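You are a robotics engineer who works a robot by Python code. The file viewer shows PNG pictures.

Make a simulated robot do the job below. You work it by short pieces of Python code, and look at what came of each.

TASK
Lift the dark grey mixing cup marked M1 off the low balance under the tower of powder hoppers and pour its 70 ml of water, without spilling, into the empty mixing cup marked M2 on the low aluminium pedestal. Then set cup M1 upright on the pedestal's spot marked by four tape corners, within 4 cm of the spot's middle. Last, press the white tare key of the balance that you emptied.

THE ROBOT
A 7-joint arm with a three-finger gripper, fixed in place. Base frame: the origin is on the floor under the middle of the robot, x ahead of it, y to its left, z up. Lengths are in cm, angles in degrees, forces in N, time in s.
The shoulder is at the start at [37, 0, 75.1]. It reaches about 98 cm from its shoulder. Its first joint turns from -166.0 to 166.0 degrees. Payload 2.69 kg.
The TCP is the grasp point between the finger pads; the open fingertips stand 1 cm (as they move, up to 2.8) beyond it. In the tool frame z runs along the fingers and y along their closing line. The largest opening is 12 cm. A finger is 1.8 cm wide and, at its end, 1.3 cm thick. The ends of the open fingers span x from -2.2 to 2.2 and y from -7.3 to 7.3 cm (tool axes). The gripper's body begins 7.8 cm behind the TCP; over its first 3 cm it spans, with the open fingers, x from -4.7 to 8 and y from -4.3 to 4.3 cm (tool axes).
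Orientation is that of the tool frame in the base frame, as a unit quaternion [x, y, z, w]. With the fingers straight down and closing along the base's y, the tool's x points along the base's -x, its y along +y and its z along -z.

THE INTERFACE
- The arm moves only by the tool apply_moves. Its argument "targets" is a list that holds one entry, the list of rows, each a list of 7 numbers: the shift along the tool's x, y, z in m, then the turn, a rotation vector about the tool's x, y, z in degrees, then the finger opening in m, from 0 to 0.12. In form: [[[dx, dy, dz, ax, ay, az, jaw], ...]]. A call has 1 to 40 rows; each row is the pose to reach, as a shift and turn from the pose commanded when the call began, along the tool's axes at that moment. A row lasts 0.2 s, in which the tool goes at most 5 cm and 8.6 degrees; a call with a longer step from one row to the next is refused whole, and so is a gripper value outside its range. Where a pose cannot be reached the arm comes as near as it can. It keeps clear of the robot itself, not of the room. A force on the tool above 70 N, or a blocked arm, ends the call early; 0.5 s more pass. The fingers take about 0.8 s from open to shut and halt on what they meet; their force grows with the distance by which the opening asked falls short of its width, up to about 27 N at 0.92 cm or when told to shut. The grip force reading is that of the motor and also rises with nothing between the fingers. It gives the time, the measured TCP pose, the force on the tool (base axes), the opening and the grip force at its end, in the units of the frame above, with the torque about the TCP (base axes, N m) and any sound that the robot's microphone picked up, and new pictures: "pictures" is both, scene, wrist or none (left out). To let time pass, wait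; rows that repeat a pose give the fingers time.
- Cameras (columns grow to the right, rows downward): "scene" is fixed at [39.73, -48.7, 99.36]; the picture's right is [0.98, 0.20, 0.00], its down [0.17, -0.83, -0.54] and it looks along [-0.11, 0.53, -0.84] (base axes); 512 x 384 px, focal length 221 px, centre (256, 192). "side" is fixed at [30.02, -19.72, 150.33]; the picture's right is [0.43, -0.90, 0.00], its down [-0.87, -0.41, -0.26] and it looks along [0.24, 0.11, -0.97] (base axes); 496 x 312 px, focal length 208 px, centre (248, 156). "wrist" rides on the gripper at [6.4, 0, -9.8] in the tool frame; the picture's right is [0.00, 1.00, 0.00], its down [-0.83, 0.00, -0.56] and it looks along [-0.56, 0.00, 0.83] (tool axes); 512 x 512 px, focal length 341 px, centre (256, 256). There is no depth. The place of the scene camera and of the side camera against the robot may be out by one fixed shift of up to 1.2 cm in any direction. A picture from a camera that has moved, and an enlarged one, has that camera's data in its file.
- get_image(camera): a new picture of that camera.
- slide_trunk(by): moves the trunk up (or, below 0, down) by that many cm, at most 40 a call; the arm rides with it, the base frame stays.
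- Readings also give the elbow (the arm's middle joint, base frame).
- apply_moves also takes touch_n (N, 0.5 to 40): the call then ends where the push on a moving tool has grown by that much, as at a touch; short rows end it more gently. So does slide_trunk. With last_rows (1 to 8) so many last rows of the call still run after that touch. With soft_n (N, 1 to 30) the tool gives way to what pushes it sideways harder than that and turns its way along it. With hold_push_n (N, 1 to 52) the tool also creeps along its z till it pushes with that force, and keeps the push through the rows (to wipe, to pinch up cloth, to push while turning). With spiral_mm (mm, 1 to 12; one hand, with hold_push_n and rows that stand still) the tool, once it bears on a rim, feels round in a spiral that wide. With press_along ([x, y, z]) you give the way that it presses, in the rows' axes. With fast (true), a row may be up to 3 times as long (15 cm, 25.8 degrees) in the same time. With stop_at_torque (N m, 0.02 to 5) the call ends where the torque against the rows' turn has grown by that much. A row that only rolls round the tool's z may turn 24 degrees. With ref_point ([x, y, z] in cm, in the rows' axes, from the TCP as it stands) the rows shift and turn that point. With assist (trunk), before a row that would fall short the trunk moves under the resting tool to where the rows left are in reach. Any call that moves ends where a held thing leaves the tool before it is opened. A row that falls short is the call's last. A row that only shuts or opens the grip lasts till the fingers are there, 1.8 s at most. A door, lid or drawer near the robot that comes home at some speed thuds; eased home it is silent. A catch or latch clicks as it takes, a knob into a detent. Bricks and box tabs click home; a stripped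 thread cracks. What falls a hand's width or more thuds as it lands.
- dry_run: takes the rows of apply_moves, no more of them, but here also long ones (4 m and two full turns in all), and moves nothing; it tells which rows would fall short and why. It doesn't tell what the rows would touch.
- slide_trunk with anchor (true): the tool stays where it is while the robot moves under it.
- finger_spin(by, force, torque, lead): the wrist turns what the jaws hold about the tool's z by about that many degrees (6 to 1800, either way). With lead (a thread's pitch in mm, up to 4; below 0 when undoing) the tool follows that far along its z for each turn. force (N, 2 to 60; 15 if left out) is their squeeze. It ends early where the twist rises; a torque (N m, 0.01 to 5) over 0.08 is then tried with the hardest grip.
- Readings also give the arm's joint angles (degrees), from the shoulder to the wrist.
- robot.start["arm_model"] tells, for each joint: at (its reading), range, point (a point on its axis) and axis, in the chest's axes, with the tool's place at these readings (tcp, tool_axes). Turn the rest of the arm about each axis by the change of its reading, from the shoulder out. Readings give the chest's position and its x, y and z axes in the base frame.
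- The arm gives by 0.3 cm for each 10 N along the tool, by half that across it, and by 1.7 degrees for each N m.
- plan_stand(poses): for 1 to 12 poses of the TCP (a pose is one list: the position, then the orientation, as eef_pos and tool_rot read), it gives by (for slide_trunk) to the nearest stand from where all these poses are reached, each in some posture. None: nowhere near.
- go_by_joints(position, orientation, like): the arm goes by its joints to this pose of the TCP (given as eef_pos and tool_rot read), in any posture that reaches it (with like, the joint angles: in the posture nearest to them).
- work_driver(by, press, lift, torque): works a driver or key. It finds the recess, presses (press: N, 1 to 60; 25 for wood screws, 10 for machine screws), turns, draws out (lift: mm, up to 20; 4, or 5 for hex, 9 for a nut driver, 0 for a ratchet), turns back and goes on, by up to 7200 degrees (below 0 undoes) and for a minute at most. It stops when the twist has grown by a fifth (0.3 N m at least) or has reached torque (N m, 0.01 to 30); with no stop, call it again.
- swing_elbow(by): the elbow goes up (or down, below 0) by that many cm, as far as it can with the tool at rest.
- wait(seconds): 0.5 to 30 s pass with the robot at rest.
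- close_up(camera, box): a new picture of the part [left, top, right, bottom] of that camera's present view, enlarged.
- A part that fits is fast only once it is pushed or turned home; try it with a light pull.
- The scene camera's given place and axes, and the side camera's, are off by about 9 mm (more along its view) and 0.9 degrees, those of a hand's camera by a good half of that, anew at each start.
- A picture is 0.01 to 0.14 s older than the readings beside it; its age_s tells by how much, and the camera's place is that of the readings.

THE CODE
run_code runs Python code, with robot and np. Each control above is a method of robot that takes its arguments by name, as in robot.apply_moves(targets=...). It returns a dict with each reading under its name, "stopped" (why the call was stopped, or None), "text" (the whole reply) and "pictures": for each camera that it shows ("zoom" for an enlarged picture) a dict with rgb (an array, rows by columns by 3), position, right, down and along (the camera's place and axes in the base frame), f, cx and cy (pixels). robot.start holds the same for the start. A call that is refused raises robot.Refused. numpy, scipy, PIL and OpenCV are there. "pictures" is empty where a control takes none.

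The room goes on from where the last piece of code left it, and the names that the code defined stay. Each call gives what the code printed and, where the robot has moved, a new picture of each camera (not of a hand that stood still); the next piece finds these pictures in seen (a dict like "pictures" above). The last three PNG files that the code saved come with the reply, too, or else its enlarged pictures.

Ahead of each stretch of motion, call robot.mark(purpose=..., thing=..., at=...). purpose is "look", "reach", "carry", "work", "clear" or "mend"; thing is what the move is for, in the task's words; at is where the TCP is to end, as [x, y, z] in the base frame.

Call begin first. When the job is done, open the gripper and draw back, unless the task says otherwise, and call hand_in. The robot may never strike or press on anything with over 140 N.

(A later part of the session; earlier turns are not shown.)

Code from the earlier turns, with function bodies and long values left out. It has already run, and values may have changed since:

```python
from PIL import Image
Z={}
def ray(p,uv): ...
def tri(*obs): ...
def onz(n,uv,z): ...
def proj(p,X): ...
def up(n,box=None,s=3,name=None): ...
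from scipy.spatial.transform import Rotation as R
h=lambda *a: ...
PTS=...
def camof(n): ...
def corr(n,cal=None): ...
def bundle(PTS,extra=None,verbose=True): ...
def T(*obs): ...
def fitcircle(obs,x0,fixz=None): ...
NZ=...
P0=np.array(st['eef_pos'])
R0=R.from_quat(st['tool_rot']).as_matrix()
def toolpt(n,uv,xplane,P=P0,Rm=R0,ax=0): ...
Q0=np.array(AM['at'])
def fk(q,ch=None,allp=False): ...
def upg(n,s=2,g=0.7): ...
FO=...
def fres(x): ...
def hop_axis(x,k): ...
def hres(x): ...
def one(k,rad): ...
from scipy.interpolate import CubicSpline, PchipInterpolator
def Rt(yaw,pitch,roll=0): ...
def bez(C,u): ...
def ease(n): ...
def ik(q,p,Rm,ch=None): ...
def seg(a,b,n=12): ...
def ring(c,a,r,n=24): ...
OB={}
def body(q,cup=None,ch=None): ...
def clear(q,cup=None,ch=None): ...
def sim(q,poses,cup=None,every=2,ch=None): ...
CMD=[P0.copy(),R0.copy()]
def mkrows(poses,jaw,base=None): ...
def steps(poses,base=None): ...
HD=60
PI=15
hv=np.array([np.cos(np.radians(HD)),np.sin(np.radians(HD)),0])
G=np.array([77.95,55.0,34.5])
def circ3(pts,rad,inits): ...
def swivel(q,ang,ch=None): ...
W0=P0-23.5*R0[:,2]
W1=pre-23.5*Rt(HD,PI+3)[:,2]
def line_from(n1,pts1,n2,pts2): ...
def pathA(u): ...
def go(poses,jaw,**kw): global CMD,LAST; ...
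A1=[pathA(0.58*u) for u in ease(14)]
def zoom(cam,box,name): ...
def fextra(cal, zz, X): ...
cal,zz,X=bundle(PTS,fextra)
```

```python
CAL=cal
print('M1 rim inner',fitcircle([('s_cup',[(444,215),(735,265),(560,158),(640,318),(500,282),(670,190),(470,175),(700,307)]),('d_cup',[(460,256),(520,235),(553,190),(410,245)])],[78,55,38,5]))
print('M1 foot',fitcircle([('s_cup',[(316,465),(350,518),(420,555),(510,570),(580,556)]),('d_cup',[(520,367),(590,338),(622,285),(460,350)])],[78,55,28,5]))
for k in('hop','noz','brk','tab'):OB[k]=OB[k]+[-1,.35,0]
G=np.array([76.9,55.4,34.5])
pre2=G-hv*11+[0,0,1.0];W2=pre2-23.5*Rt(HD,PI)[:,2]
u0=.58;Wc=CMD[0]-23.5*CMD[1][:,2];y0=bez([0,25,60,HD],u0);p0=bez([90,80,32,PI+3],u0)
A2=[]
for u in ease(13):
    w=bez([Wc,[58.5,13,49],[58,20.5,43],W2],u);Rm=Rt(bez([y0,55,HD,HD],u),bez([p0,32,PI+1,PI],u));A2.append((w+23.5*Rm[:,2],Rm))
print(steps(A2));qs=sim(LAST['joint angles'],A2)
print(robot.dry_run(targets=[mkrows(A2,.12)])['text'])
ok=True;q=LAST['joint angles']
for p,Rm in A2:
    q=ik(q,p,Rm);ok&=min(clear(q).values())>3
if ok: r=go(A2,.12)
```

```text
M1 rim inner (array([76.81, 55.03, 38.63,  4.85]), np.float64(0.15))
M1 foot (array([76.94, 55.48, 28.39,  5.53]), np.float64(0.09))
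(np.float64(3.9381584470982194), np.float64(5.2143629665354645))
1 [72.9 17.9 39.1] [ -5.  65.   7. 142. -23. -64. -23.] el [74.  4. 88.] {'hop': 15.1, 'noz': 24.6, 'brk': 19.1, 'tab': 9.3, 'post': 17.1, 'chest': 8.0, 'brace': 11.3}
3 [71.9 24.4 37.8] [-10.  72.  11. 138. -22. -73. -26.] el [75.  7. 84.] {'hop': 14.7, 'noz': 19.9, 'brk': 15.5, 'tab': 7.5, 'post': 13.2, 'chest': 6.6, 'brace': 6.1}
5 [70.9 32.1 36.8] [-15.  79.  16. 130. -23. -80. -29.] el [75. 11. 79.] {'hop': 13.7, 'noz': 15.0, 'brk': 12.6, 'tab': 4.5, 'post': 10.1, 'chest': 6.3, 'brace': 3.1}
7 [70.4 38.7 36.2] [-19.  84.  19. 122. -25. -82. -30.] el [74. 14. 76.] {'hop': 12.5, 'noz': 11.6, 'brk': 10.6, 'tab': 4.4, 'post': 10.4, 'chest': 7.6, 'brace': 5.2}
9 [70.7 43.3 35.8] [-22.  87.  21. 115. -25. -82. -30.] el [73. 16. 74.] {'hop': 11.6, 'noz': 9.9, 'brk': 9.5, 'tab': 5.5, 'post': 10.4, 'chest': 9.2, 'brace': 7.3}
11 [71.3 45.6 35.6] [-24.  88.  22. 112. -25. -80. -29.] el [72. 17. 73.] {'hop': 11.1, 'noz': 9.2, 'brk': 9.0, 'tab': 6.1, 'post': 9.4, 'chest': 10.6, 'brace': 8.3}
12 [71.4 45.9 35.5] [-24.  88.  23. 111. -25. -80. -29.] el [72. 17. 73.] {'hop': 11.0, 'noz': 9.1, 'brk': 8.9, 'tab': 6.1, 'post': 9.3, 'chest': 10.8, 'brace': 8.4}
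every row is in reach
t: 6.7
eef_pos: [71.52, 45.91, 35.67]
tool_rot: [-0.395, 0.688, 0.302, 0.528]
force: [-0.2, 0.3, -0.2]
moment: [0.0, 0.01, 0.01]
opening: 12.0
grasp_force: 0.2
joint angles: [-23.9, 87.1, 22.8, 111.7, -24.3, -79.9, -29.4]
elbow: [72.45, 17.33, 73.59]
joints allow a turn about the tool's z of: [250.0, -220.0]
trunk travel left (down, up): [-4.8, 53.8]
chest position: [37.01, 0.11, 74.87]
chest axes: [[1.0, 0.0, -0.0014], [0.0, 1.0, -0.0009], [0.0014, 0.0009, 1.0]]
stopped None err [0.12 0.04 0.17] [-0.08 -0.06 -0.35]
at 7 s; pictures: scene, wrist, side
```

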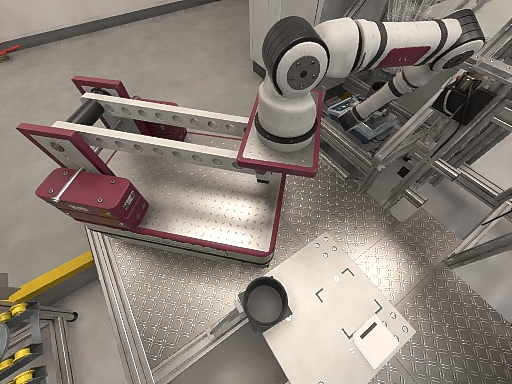

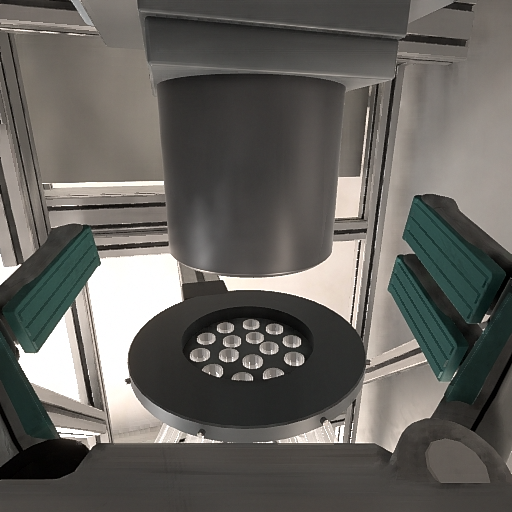

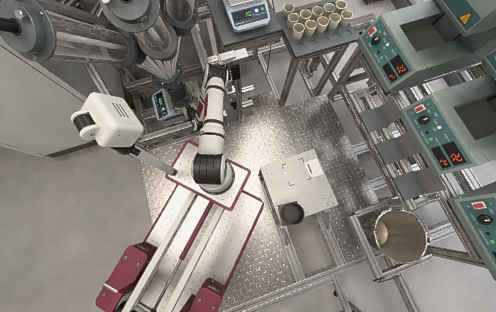

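```python
Z['wrist2']=seen['wrist'];P2=np.array(LAST['eef_pos']);R2=R.from_quat(LAST['tool_rot']).as_matrix()
zoom('wrist',[110,0,420,310],'w2_a');zoom('wrist',[110,190,390,470],'w2_b');zoom('side',[150,70,230,125],'d2_a')
upg('w2_a',g=.7);upg('w2_b',g=.7);upg('d2_a',g=.8)
print(R2.T@(Z['w2_a']['position']-P2),R2.T@Z['w2_a']['right'],R2.T@Z['w2_a']['along'])
```

```text
[ 6.37 -0.04 -9.95] [ 0.01  1.   -0.  ] [-0.56  0.    0.83]
at 7 s; pictures: w2_a_up.png, w2_b_up.png, d2_a_up.png
```

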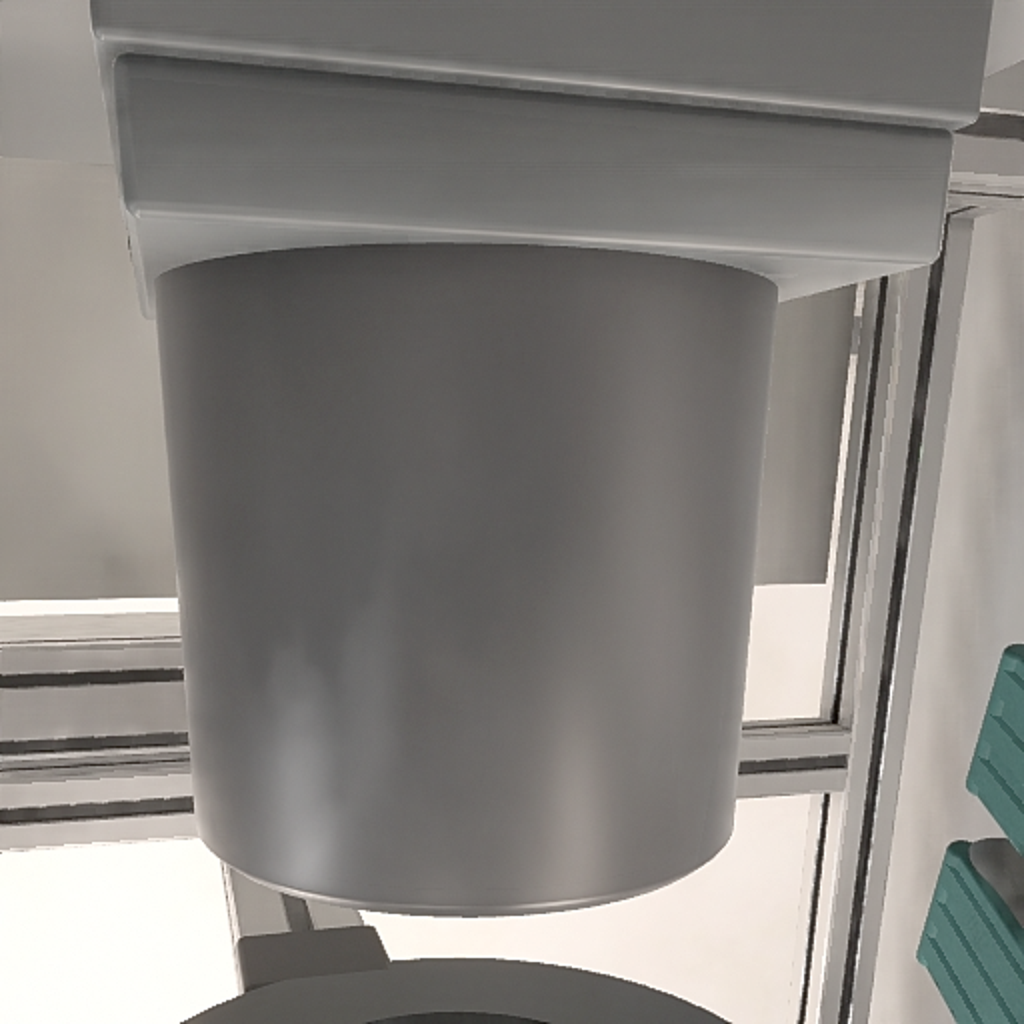

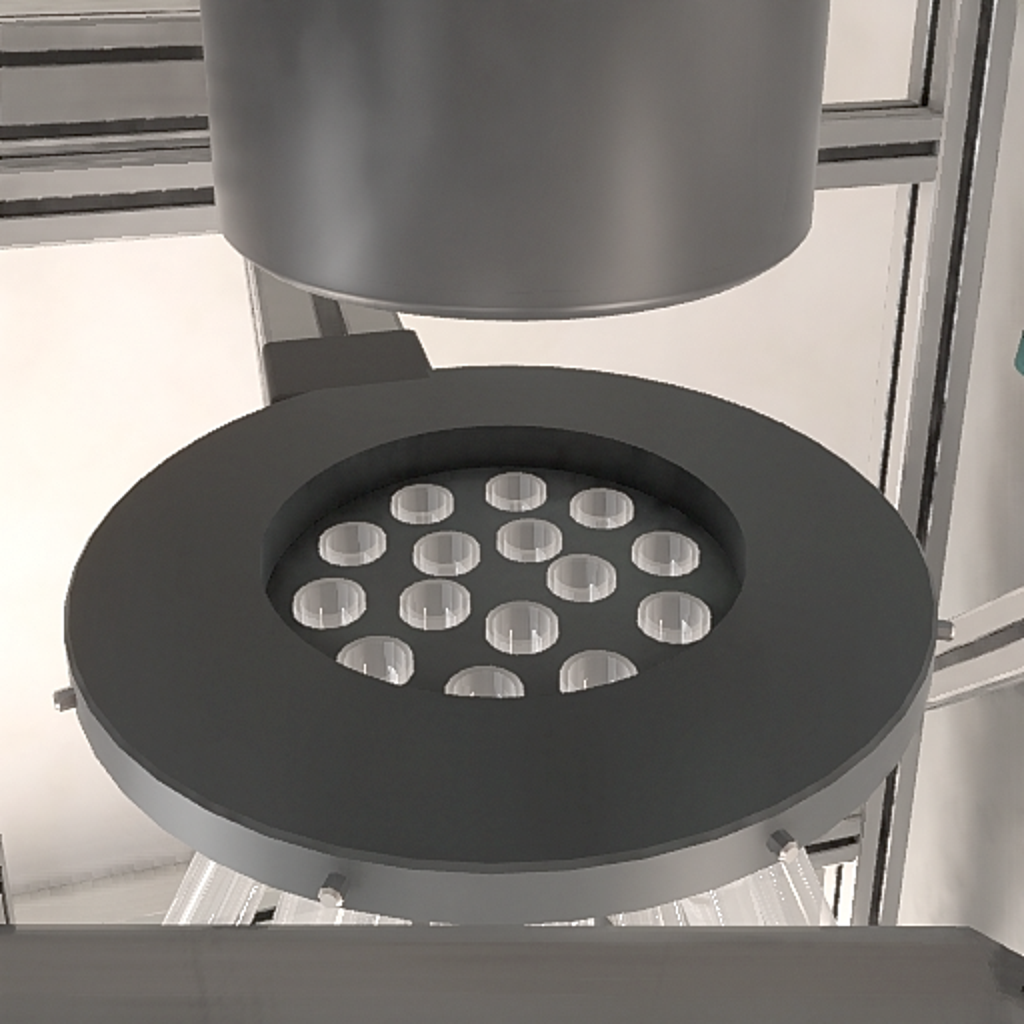

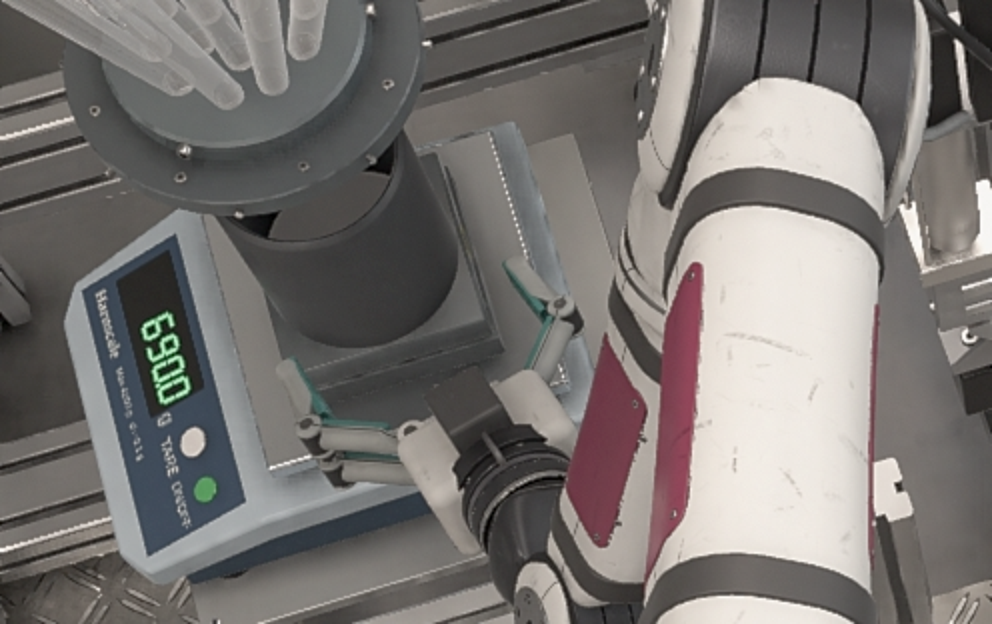

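```python
for k,uv in (('n6',(58,701)),('n5',(330,897)),('n7',(787,852)),('n8',(951,631))):
    PTS[k]=(PTS[k][0],[o for o in PTS[k][1] if o[0]!='w2_b']+[('w2_b',h(*uv))])
PTS['bA']=('base',[('s_cup',h(245,455)),('d_cup',h(447,397)),('w2_a',h(936,262))])
PTS['bB']=('base',[('s_cup',h(482,616)),('d_cup',h(657,337)),('w2_a',h(134,213))])
PTS['bC']=('base',[('s_cup',h(684,507)),('w2_a',h(144,317)),('w1_a',h(568,812))])
cal,zz,X=bundle(PTS,fextra,verbose=False);print(cal,zz)
for k in('tare','green','p1','p2','p3','bA','bB','bC','n5','n6','n7','n8','t1','t2','t3','t4'):print(k,X[k],[np.round(proj(corr(n,cal),X[k])[0]-uv,1).tolist() for n,uv in PTS[k][1]])
CAL=cal
g=Z['w2_a']['rgb'].astype(float).mean(2)
c=corr('w2_a');o=c['position']
def edge(v,u0,u1):
    row=g[v-1:v+2,u0:u1].mean(0);d=np.abs(np.diff(row));i=d.argmax();w=d[max(i-1,0):i+2];return u0+1+(w*np.arange(max(i-1,0),i+2)[:len(w)]).sum()/w.sum()
for v in (160,200,250,303,320,350,410):
    uL=edge(v,74,104);uR=edge(v,362,394)
    aL,aR=[np.degrees(np.arctan2(*ray(c,(u,v+.5))[1][[1,0]])) for u in(uL,uR)]
    am=np.radians((aL+aR)/2);D=5.53/np.sin(np.radians(aR-aL)/2)
    print(v,round(uL,1),round(uR,1),round(aL,2),round(aR,2),o[:2]+D*np.array([np.cos(am),np.sin(am)]))
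print('foot',fitcircle([('s_cup',[(316,465),(350,518),(420,555),(510,570),(580,556)]),('d_cup',[(520,367),(590,338),(622,285),(460,350)])],[78,55,28,5]))
print('rim',fitcircle([('s_cup',[(555,145),(750,265),(450,173),(680,177),(730,220)]),('w2_a',[(465,916),(600,905),(330,903),(700,866),(240,871)])],[77,55,38.6,5.4]))
print('base centre',(X['bA']+X['bC'])/2,'cam in tool',R2.T@(o-P2))
```

```text
{'s': array([-0.06,  0.28,  0.63,  0.15, -0.56,  0.34]), 'd': array([-0.14,  0.09,  0.45, -0.14, -0.36, -1.17]), 'w': array([ 0.32, -0.04, -1.15, -0.09,  0.3 , -0.03])} {'base': np.float64(28.81725796487158), 'ns': np.float64(46.94538511877376), 'nt': np.float64(47.59992001046631), 'pan': np.float64(25.03075917030875), 'ped': np.float64(26.246362858119877)}
tare [64.2  61.5  22.81] [[-0.0, -0.0], [0.0, -0.1]]
green [61.86 59.27 22.65] [[-0.2, -0.0], [0.2, -0.3]]
p1 [63.97 55.14 25.02] [[-0.1, -0.4], [0.4, 0.0]]
p2 [76.62 42.51 25.04] [[0.4, -0.4], [-0.1, 0.1], [-0.1, -0.3]]
p3 [89.16 55.14 25.03] [[-0.2, -0.1], [-0.2, 0.1], [-0.3, -0.0]]
bA [68.51 54.9  28.83] [[1.1, -0.0], [-0.0, 0.2], [0.3, -0.1]]
bB [76.61 46.83 28.82] [[-0.1, 0.1], [-2.0, 0.1], [-0.3, -0.0]]
bC [84.63 54.81 28.8 ] [[0.1, -0.0], [-0.3, -0.2], [0.7, 0.9]]
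n5 [74.76 46.46 46.94] [[0.0, 0.3], [0.0, -0.6], [0.1, 0.1]]
n6 [81.76 47.42 46.94] [[-0.3, -0.6], [2.3, 0.6], [-0.2, 0.3], [0.3, -0.3]]
n7 [69.18 50.75 46.96] [[0.4, -0.1], [-0.1, 1.1], [-0.0, -0.1]]
n8 [68.22 57.75 46.94] [[-0.7, 0.2], [-0.6, -0.1], [-0.5, 0.2]]
t1 [ 63.73 -25.46  26.23] [[-0.6, -0.2], [-0.7, -0.8], [-0.5, 0.2]]
t2 [ 54.13 -35.25  26.25] [[-0.0, 0.0], [0.0, -0.1]]
t3 [ 73.5  -35.11  26.23] [[0.0, -0.1], [-0.4, -0.6], [-0.3, -0.1]]
t4 [ 63.87 -44.8   26.25] [[-0.2, -0.1], [0.2, -0.2]]
160 78.2 386.4 45.31 73.31 [76.73 55.06]
200 81.3 383.8 45.31 73.38 [76.69 55.02]
250 85.3 379.9 45.32 73.4 [76.68 55.02]
303 89.4 376.1 45.32 73.46 [76.64 54.98]
320 91.0 374.7 45.34 73.47 [76.64 54.99]
350 93.5 372.0 45.36 73.45 [76.66 55.02]
410 100.1 367.0 45.56 73.46 [76.7  55.17]
foot (array([76.67, 55.16, 28.77,  5.52]), np.float64(0.09))
rim (array([76.66, 55.13, 38.94,  5.29]), np.float64(0.13))
base centre [76.57 54.86 28.81] cam in tool [  7.05   0.27 -10.88]
at 7 s; pictures: none, as the robot has not moved
```

```python
c0=corr('w_fl');B0=np.c_[c0['right'],c0['down'],c0['along']];c2=corr('w2_a');B2=np.c_[c2['right'],c2['down'],c2['along']]
CUP=np.array([76.67,55.04,34.9])
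Xc=B2.T@(CUP-c2['position']);Xt=R0.T@(c0['position']+B0@Xc-P0);print('via pads',Xt,'via pose',R2.T@(CUP-P2),'via cmd',CMD[1].T@(CUP-CMD[0]))
for n,uv,fi,k,sy,t in FO:
    o,d=ray(corr(n),h(*uv));o=R0.T@(o-P0);d=R0.T@d;print(fi,k,t,o+d*(sy*6.03-o[1])/d[1])
o,d=ray(corr('wrist0'),h(500,886));o=R0.T@(o-P0);d=R0.T@d;print('palm',[(o+d*(z-o[2])/d[2]) for z in(-7.8,-8.3)])
for uv,xp in [((890,790),.45),((935,806),2.0),((118,875),-.8),((800,880),2.2),((830,848),2.2)]:
    o,d=ray(corr('wrist0'),h(*uv));o=R0.T@(o-P0);d=R0.T@d;print(o+d*(xp-o[0])/d[0])
print('side check', proj(corr('d2_a'),[P2+R2@np.array(v) for v in([-.9,-6.6,1],[-2.2,6.6,1])])*2)
```

```text
via pads [-1.91  0.06 10.38] via pose [-1.98  0.17 10.32] via cmd [-2.16  0.02 10.37]
0 1 0 [ 0.57 -6.03 -4.09]
0 0 0 [ 0.04 -6.03 -4.1 ]
0 -1 0 [-0.51 -6.03 -4.09]
1 1 0 [ 1.84  6.03 -4.09]
1 0 0 [ 1.31  6.03 -4.1 ]
1 -1 0 [ 0.76  6.03 -4.1 ]
-1 1 0 [-0.71  6.03 -4.09]
-1 0 0 [-1.25  6.03 -4.1 ]
-1 -1 0 [-1.78  6.03 -4.1 ]
0 0.5 1 [ 0.16 -6.03  0.45]
0 -0.5 1 [-0.39 -6.03  0.45]
1 0.5 1 [1.47 6.03 0.45]
1 -0.5 1 [0.92 6.03 0.45]
-1 0.5 1 [-1.14  6.03  0.44]
-1 -0.5 1 [-1.67  6.03  0.46]
palm [array([ 1.32,  0.16, -7.8 ]), array([ 2.29,  0.17, -8.3 ])]
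[ 0.45  4.43 -6.3 ]
[ 2.    3.76 -7.49]
[-0.8  -4.27 -6.58]
[ 2.2   2.33 -8.21]
[ 2.2   2.64 -7.97]
side check [[510.26 252.4 ]
 [282.99 355.1 ]]
at 7 s; pictures: none, as the robot has not moved
```

```python
RG_=Rt(HD,PI);Gt=CUP+0.95*RG_[:,2]
B=[(bez([CMD[0],CMD[0]+hv*5+[0,0,-.7],Gt],u),RG_) for u in ease(10)]
print(Gt,steps(B));qs=sim(LAST['joint angles'],B,every=5)
robot.mark(purpose='reach',thing='mixing cup M1',at=Gt.tolist())
r=go(B,.12)
zoom('side',[150,70,230,125],'d3_a');upg('d3_a',g=.8)
```

```text
[77.13 55.83 34.65] (np.float64(1.7369891407345137), np.float64(0.0))
4 [74.1 50.5 34.9] [-27.  88.  25. 102. -23. -72. -27.] el [71. 19. 73.] {'hop': 9.9, 'noz': 6.5, 'brk': 7.3, 'tab': 7.1, 'post': 9.3, 'chest': 14.5, 'brace': 10.0}
9 [77.1 55.8 34.7] [-30.  90.  26.  91. -21. -64. -25.] el [70. 21. 72.] {'hop': 7.4, 'noz': 3.4, 'brk': 6.2, 'tab': 8.7, 'post': 12.2, 'chest': 14.5, 'brace': 11.5}
t: 9.1
eef_pos: [77.22, 55.9, 34.71]
tool_rot: [-0.396, 0.689, 0.302, 0.526]
force: [-0.4, -0.2, 0.1]
moment: [0.01, 0.0, 0.01]
opening: 12.0
grasp_force: 0.1
joint angles: [-29.8, 88.9, 26.3, 91.5, -20.2, -63.9, -25.6]
elbow: [70.41, 20.93, 72.48]
joints allow a turn about the tool's z of: [240.0, -220.0]
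trunk travel left (down, up): [-4.8, 53.8]
chest position: [37.02, 0.12, 74.87]
chest axes: [[1.0, 0.0, -0.0014], [0.0, 1.0, -0.001], [0.0014, 0.001, 1.0]]
stopped None err [0.09 0.07 0.06] [-0.27  0.13 -0.24]
at 9 s; pictures: scene, wrist, side, d3_a_up.png
```

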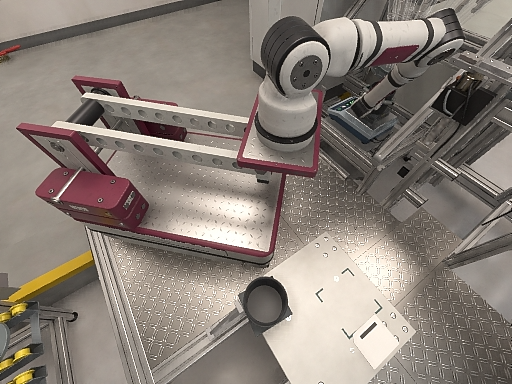

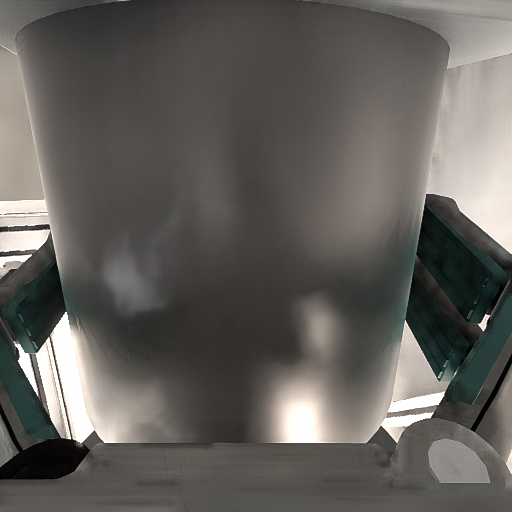

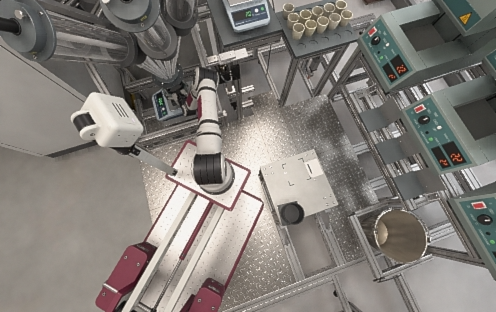

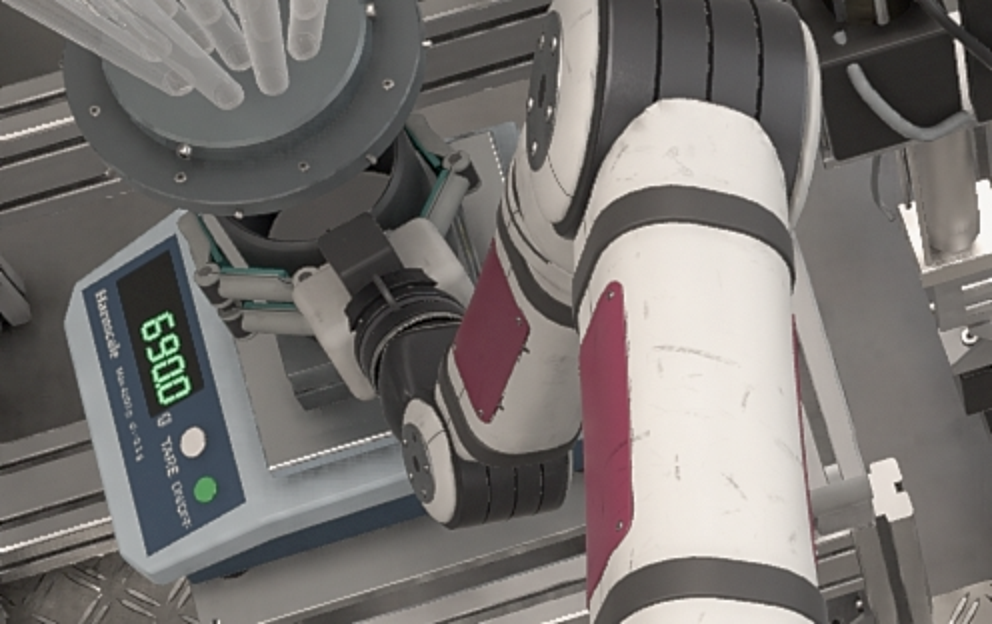

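```python
r=go([(CMD[0],RG_)],0.0)
Pg=np.array(r['eef_pos']);Rg=R.from_quat(r['tool_rot']).as_matrix()
Z['wg']=robot.get_image(camera='wrist')['pictures']['wrist']
if 10.3<r['opening']<11.6 and r['grasp_force']>15:
    robot.mark(purpose='carry',thing='mixing cup M1',at=[47,-46.5,47])
    r=go([(Gt+[0,0,2.2*u],RG_) for u in ease(5)],0.0)
zoom('side',[150,70,230,125],'d4_a');upg('d4_a',g=.8);Image.fromarray(Z['wg']['rgb']).save('wg.png')
```

```text
t: 10.2
eef_pos: [77.19, 55.63, 34.76]
tool_rot: [-0.396, 0.689, 0.302, 0.527]
force: [1.2, -3.0, 2.1]
mean force: [1.43, -2.08, 0.71]
moment: [0.07, 0.13, -0.11]
opening: 10.94
grasp_force: 26.5
joint angles: [-29.7, 88.9, 26.2, 91.5, -20.3, -63.9, -25.5]
elbow: [70.47, 21.11, 72.27]
joints allow a turn about the tool's z of: [240.0, -220.0]
trunk travel left (down, up): [-4.8, 53.8]
chest position: [37.02, 0.11, 74.87]
chest axes: [[1.0, 0.0, -0.0014], [0.0, 1.0, -0.0009], [0.0014, 0.0009, 1.0]]
stopped None err [ 0.06 -0.2   0.11] [-0.22  0.05 -0.28]
t: 11.5
eef_pos: [77.17, 55.69, 36.99]
tool_rot: [-0.396, 0.687, 0.303, 0.529]
force: [0.4, -0.1, -7.5]
moment: [0.05, -0.03, -0.02]
opening: 10.94
grasp_force: 27.0
joint angles: [-29.1, 86.0, 26.7, 94.7, -19.6, -64.4, -26.0]
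elbow: [70.43, 20.81, 74.56]
joints allow a turn about the tool's z of: [250.0, -220.0]
trunk travel left (down, up): [-4.8, 53.8]
chest position: [37.03, 0.13, 74.86]
chest axes: [[1.0, 0.0, -0.0016], [0.0, 1.0, -0.0012], [0.0016, 0.0012, 1.0]]
stopped None err [ 0.04 -0.14  0.14] [ 0.02 -0.18 -0.2 ]
at 12 s; pictures: scene, wrist, side, d4_a_up.png, wg.png
```

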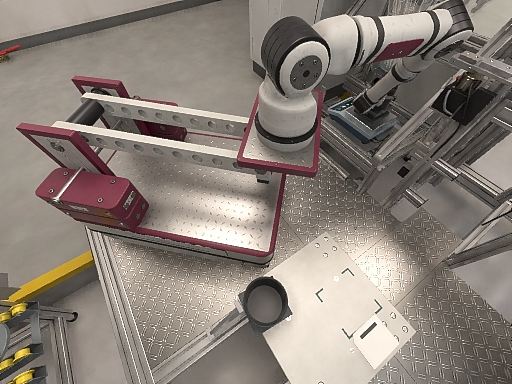

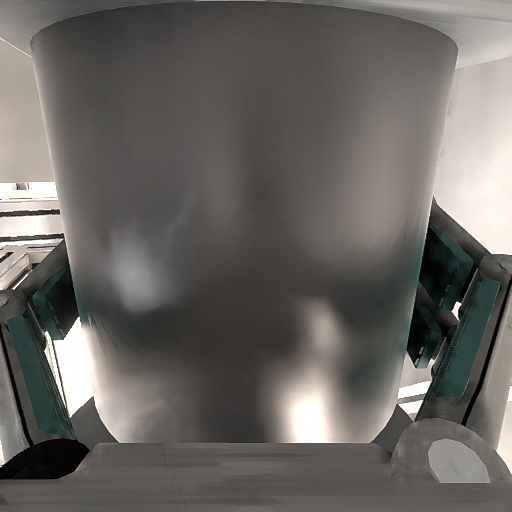

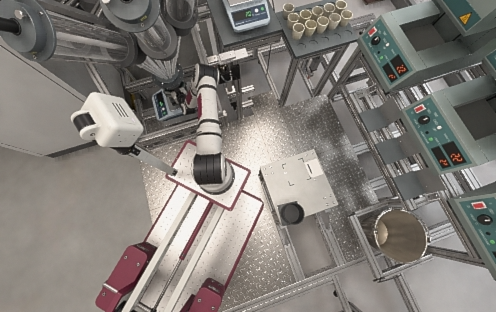

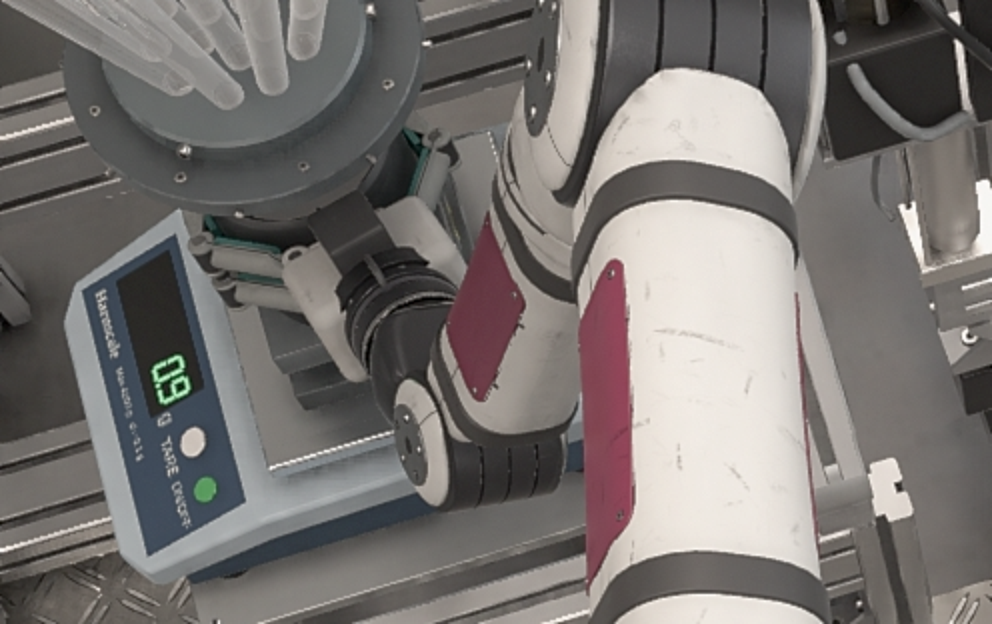

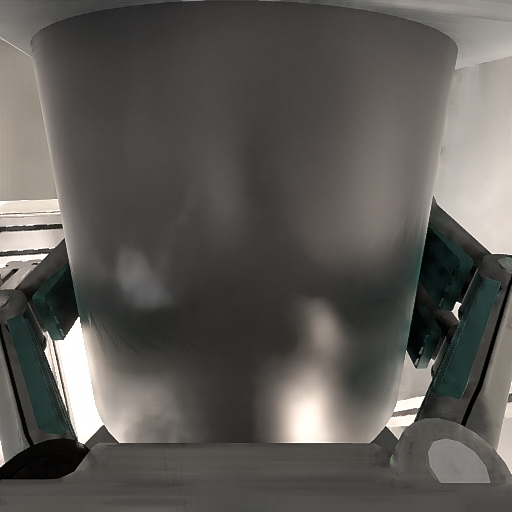

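```python
M2o=fitcircle([('s_m2',[(498,92),(743,355),(253,365),(330,162),(670,176),(600,117),(400,113),(722,460),(275,470)]),('d_m2',[(660,335),(530,476),(620,432),(620,232),(560,195),(648,390)])],[40,-41,37,5]);print(M2o)
M2=M2o[0][:3].copy();M2[2]=max(M2[2],38.0)
cT=np.array([0,0,-0.85]);aT=RG_.T@np.array([0,0,1.]);e1=RG_.T@np.array([1,1,0])/2**.5;e2=np.cross(aT,e1)
cupP=np.vstack([ring(cT+aT*z,aT,5.55,36) for z in np.linspace(-6,4.05,11)]+[seg(cT+aT*z+5.8*(a*e1+b*e2),cT+aT*z+5.8*(-b*e1+a*e2)) for z in(-7.9,-6.1) for a in(-1,1) for b in(-1,1)])
fing=np.vstack([seg([x,sy*6.9,1.4],[x,sy*7.9,-4.5],8) for x in(-1.3,0,1.3) for sy in(-1,1)]+[seg([x,sy*7.9,-4.5],[x,sy*4.5,-10],8) for x in(-1.3,1.3) for sy in(-1,1)])
cupS=[(c,0) for c in cupP[::5]]
def pourpose(th,s,hh,PH,M=None):
    M=M2 if M is None else M
    hv_=np.array([np.cos(np.radians(PH)),np.sin(np.radians(PH)),0]);d=np.array([hv_[1],-hv_[0],0])
    Rm=R.from_rotvec(hv_*np.radians(th)).as_matrix()@Rt(PH,PI)
    lipT=cT+aT*4.05+np.array([0,-5.0,0])
    return (M+d*s+[0,0,hh]-Rm@lipT,Rm)
TH=[0,35,60,72,90,112];fs=PchipInterpolator(TH,[-10.5,-5,-1.8,-1.2,-1,-.5]);fh=PchipInterpolator(TH,[9,8.4,6.7,5.8,4.6,4.0])
def m2clear(p,Rm):
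    W=np.vstack([cupP,fing])@Rm.T+p;rr=np.hypot(*(W[:,:2]-M2[:2]).T)
    return np.hypot(np.maximum(rr-5.6,0),np.maximum(W[:,2]-M2[2],0)).min().round(2)
PH=-138
print([(th,float(m2clear(*pourpose(th,fs(th),fh(th),PH)))) for th in range(0,113,8)])
Pp,Rp=pourpose(0,fs(0),fh(0),PH);print(Pp)
def timed(fn,vmax=4.2,wmax=7.5,ramp=4,n=None):
    U=np.linspace(0,1,400);PP=[fn(u) for u in U]
    ds=np.array([((np.linalg.norm(a[0]-b[0])/vmax)**4+(np.degrees(R.from_matrix(a[1].T@b[1]).magnitude())/wmax)**4)**.25 for a,b in zip(PP,PP[1:])])
    S=np.r_[0,np.cumsum(ds)];n=n or int(np.ceil(S[-1]+ramp))
    t=np.arange(n)+.5;v=np.minimum(1,np.minimum(t,n-t)/ramp);v=v*v*(3-2*v)*.5+v*.5;s=np.cumsum(v)/v.sum()*S[-1]
    return [fn(u) for u in np.interp(s,S,U)]
def through(WP):
    WP=np.array(WP,float);d=np.r_[0,np.cumsum(np.linalg.norm(np.diff(WP*np.r_[1,1,1,[.3]*(WP.shape[1]-3)],axis=0),axis=1))];f=PchipInterpolator(d/d[-1],WP)
    return lambda u:(f(u)[:3],Rt(*f(u)[3:]))
c0=CMD[0]
fC=through([[*c0,HD,PI],[*(c0-hv*14+[0,0,.3]),HD,PI],[66.5,31,39,HD+2,PI],[66.5,17,41.5,HD-3,PI],[72,1,42.5,32,PI],[77,-20,43,-20,PI],[70,-41,43,-80,PI],[*Pp,PH,PI]])
C=timed(fC);print(len(C),steps(C));q=sim(LAST['joint angles'],C,cupS)
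q=sim(q,[pourpose(th,fs(th),fh(th),PH) for th in range(8,113,8)],None,3)
print(robot.dry_run(targets=[mkrows(C[:40],0)])['text'])
```

```text
(array([ 39.87, -41.19,  37.84,   5.54]), np.float64(0.13))
[(0, 3.58), (8, 3.64), (16, 3.42), (24, 3.07), (32, 2.84), (40, 2.66), (48, 2.38), (56, 2.14), (64, 1.89), (72, 1.72), (80, 1.71), (88, 1.68), (96, 1.68), (104, 1.76), (112, 2.0)]
[ 49.63 -53.26  42.73]
43 (np.float64(4.1566515961181905), np.float64(7.229296871074908))
1 [76.1 54.4 36.9] [-29.  86.  26.  97. -20. -67. -26.] el [71. 20. 74.] {'hop': 6.7, 'noz': 2.2, 'brk': 6.4, 'tab': 7.1, 'post': 12.9, 'chest': 15.6, 'brace': 11.4}
3 [72.6 48.9 37. ] [-26.  86.  24. 108. -22. -76. -29.] el [72. 19. 75.] {'hop': 6.6, 'noz': 4.6, 'brk': 7.9, 'tab': 5.9, 'post': 10.8, 'chest': 11.9, 'brace': 9.7}
5 [69.2 41.3 37.3] [-22.  86.  20. 120. -27. -86. -31.] el [73. 16. 74.] {'hop': 9.8, 'noz': 5.0, 'brk': 9.8, 'tab': 5.1, 'post': 9.7, 'chest': 7.3, 'brace': 7.8}
7 [66.7 33.5 38.6] [-17.  86.  13. 130. -37. -95. -32.] el [74. 12. 74.] {'hop': 14.8, 'noz': 11.1, 'brk': 10.6, 'tab': 5.2, 'post': 9.4, 'chest': 5.2, 'brace': 6.4}
9 [66.5 25.3 40.1] [ -11.   85.    3.  137.  -47. -101.  -33.] el [76.  8. 75.] {'hop': 18.7, 'noz': 18.3, 'brk': 12.2, 'tab': 7.0, 'post': 9.2, 'chest': 3.8, 'brace': 3.1}
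11 [66.5 17.2 41.5] [  -5.   86.   -7.  140.  -57. -108.  -34.] el [76.  3. 74.] {'hop': 23.3, 'noz': 25.7, 'brk': 14.3, 'tab': 10.2, 'post': 13.2, 'chest': 1.9, 'brace': 7.2}
13 [68.4  9.5 42.1] [   3.   86.  -13.  141.  -60. -112.  -31.] el [76. -3. 74.] {'hop': 27.9, 'noz': 31.8, 'brk': 17.5, 'tab': 10.2, 'post': 15.8, 'chest': 0.7, 'brace': 9.6}
15 [71.3  3.  42.4] [  11.   85.  -14.  140.  -56. -114.  -26.] el [76. -8. 75.] {'hop': 30.0, 'noz': 37.7, 'brk': 21.8, 'tab': 9.3, 'post': 19.4, 'chest': 0.3, 'brace': 13.3}
17 [73.3 -3.3 42.6] [  18.   83.  -14.  140.  -50. -114.  -21.] el [ 74. -13.  76.] {'hop': 31.7, 'noz': 42.8, 'brk': 25.5, 'tab': 10.5, 'post': 24.6, 'chest': -0.3, 'brace': 19.3}
19 [75.1 -9.  42.8] [  24.   81.  -10.  140.  -40. -113.  -17.] el [ 73. -17.  77.] {'hop': 32.9, 'noz': 47.5, 'brk': 27.8, 'tab': 12.8, 'post': 29.5, 'chest': -0.2, 'brace': 24.9}
21 [ 76.4 -14.4  42.9] [  30.   79.   -5.  139.  -28. -111.  -13.] el [ 71. -20.  79.] {'hop': 33.8, 'noz': 52.2, 'brk': 30.2, 'tab': 15.4, 'post': 33.7, 'chest': 0.7, 'brace': 29.2}
23 [ 77.  -19.6  43. ] [  35.   78.    1.  138.  -16. -109.  -10.] el [ 69. -22.  80.] {'hop': 34.8, 'noz': 56.1, 'brk': 32.9, 'tab': 18.2, 'post': 37.9, 'chest': 2.3, 'brace': 33.5}
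25 [ 76.5 -25.   43. ] [  40.   77.    6.  135.   -4. -107.   -9.] el [ 67. -25.  80.] {'hop': 35.7, 'noz': 55.9, 'brk': 36.3, 'tab': 21.2, 'post': 42.6, 'chest': 4.2, 'brace': 37.6}
27 [ 75.1 -30.3  43. ] [  45.   76.   11.  132.    8. -104.   -7.] el [ 65. -27.  81.] {'hop': 36.6, 'noz': 56.3, 'brk': 38.6, 'tab': 24.1, 'post': 43.6, 'chest': 6.4, 'brace': 37.4}
29 [ 73.2 -35.3  43. ] [  49.   75.   16.  128.   19. -102.   -7.] el [ 63. -29.  81.] {'hop': 37.5, 'noz': 57.4, 'brk': 37.8, 'tab': 26.8, 'post': 43.9, 'chest': 9.1, 'brace': 37.9}
31 [ 70.8 -39.8  43. ] [ 53.  75.  20. 123.  31. -99.  -8.] el [ 61. -30.  82.] {'hop': 38.2, 'noz': 59.2, 'brk': 37.4, 'tab': 28.7, 'post': 44.8, 'chest': 12.4, 'brace': 39.0}
33 [ 67.9 -43.6  43. ] [ 57.  76.  23. 117.  42. -98.  -9.] el [ 60. -32.  81.] {'hop': 39.1, 'noz': 61.9, 'brk': 37.9, 'tab': 29.9, 'post': 46.6, 'chest': 16.0, 'brace': 41.0}
35 [ 63.7 -47.   42.9] [ 61.  77.  25. 111.  52. -98. -11.] el [ 57. -33.  81.] {'hop': 40.0, 'noz': 65.8, 'brk': 40.3, 'tab': 32.0, 'post': 49.7, 'chest': 18.1, 'brace': 44.4}
37 [ 58.6 -49.9  42.9] [ 65.  77.  26. 105.  60. -97. -12.] el [ 55. -35.  80.] {'hop': 41.0, 'noz': 70.1, 'brk': 44.4, 'tab': 35.1, 'post': 53.9, 'chest': 18.0, 'brace': 48.8}
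39 [ 53.  -52.2  42.8] [ 70.  78.  26. 100.  67. -97. -13.] el [ 52. -36.  80.] {'hop': 42.0, 'noz': 71.0, 'brk': 49.4, 'tab': 38.9, 'post': 58.7, 'chest': 17.8, 'brace': 53.8}
41 [ 49.9 -53.2  42.7] [ 73.  78.  26.  97.  70. -97. -14.] el [ 50. -37.  80.] {'hop': 42.6, 'noz': 71.5, 'brk': 52.4, 'tab': 41.1, 'post': 61.4, 'chest': 17.8, 'brace': 56.6}
42 [ 49.6 -53.3  42.7] [ 73.  78.  26.  97.  70. -97. -14.] el [ 50. -37.  80.] {'hop': 42.6, 'noz': 71.5, 'brk': 52.7, 'tab': 41.3, 'post': 61.7, 'chest': 17.7, 'brace': 56.8}
2 [ 47.9 -51.3  44.8] [  77.   76.   27.  108.   63. -101.   15.] el [ 48. -37.  82.] {'hop': 42.6, 'noz': 72.4, 'brk': 50.9, 'tab': 41.3, 'post': 59.8, 'chest': 18.6, 'brace': 54.5}
5 [ 45.7 -48.9  46.5] [  80.   76.   28.  118.   56. -108.   43.] el [ 45. -38.  82.] {'hop': 43.1, 'noz': 72.6, 'brk': 49.8, 'tab': 41.8, 'post': 57.5, 'chest': 15.5, 'brace': 52.0}
8 [ 43.8 -46.8  47.2] [  83.   79.   28.  122.   50. -119.   69.] el [ 43. -39.  79.] {'hop': 44.3, 'noz': 70.2, 'brk': 49.6, 'tab': 43.3, 'post': 55.3, 'chest': 11.6, 'brace': 49.8}
11 [ 42.4 -45.2  47.8] [  87.   84.   29.  123.   45. -130.   92.] el [ 41. -39.  76.] {'hop': 45.8, 'noz': 68.9, 'brk': 49.9, 'tab': 45.1, 'post': 53.6, 'chest': 9.7, 'brace': 48.1}
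13 [ 41.  -43.7  48.2] [  91.   88.   30.  124.   41. -138.  107.] el [ 38. -39.  73.] {'hop': 46.9, 'noz': 68.0, 'brk': 50.2, 'tab': 46.3, 'post': 52.6, 'chest': 8.7, 'brace': 47.2}
would fall short: row 39, 40 (row 39: joint 6 at its end (1 is at the shoulder); short by 1.6 cm and 182.0 degrees; another posture of the arm reaches the last pose; with assist the robot looks for a place from which the rows are in reach)
at 12 s; pictures: scene, wrist, side
```

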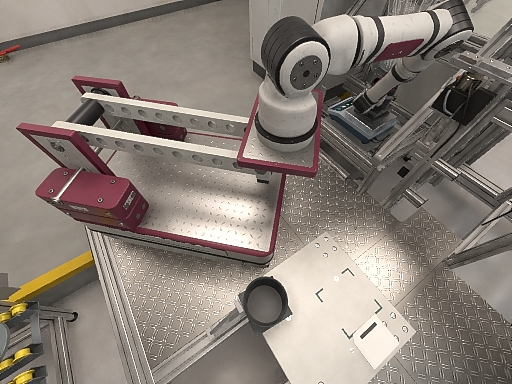

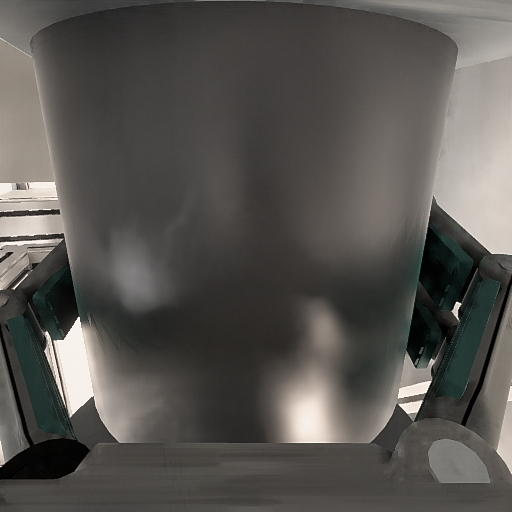

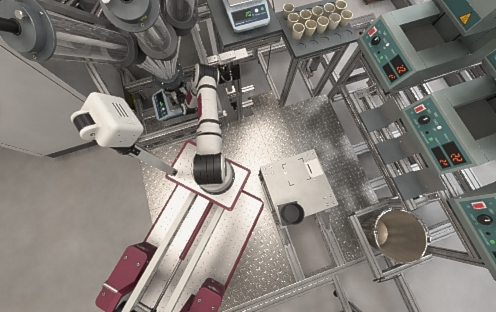

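```python
zoom('scene',[385,60,512,190],'s5');zoom('side',[200,45,300,135],'d5');upg('s5',g=.7);upg('d5',g=.7);upg('wrist1',g=.8)
```

```text
at 12 s; pictures: s5_up.png, d5_up.png, wrist1_up.png
```

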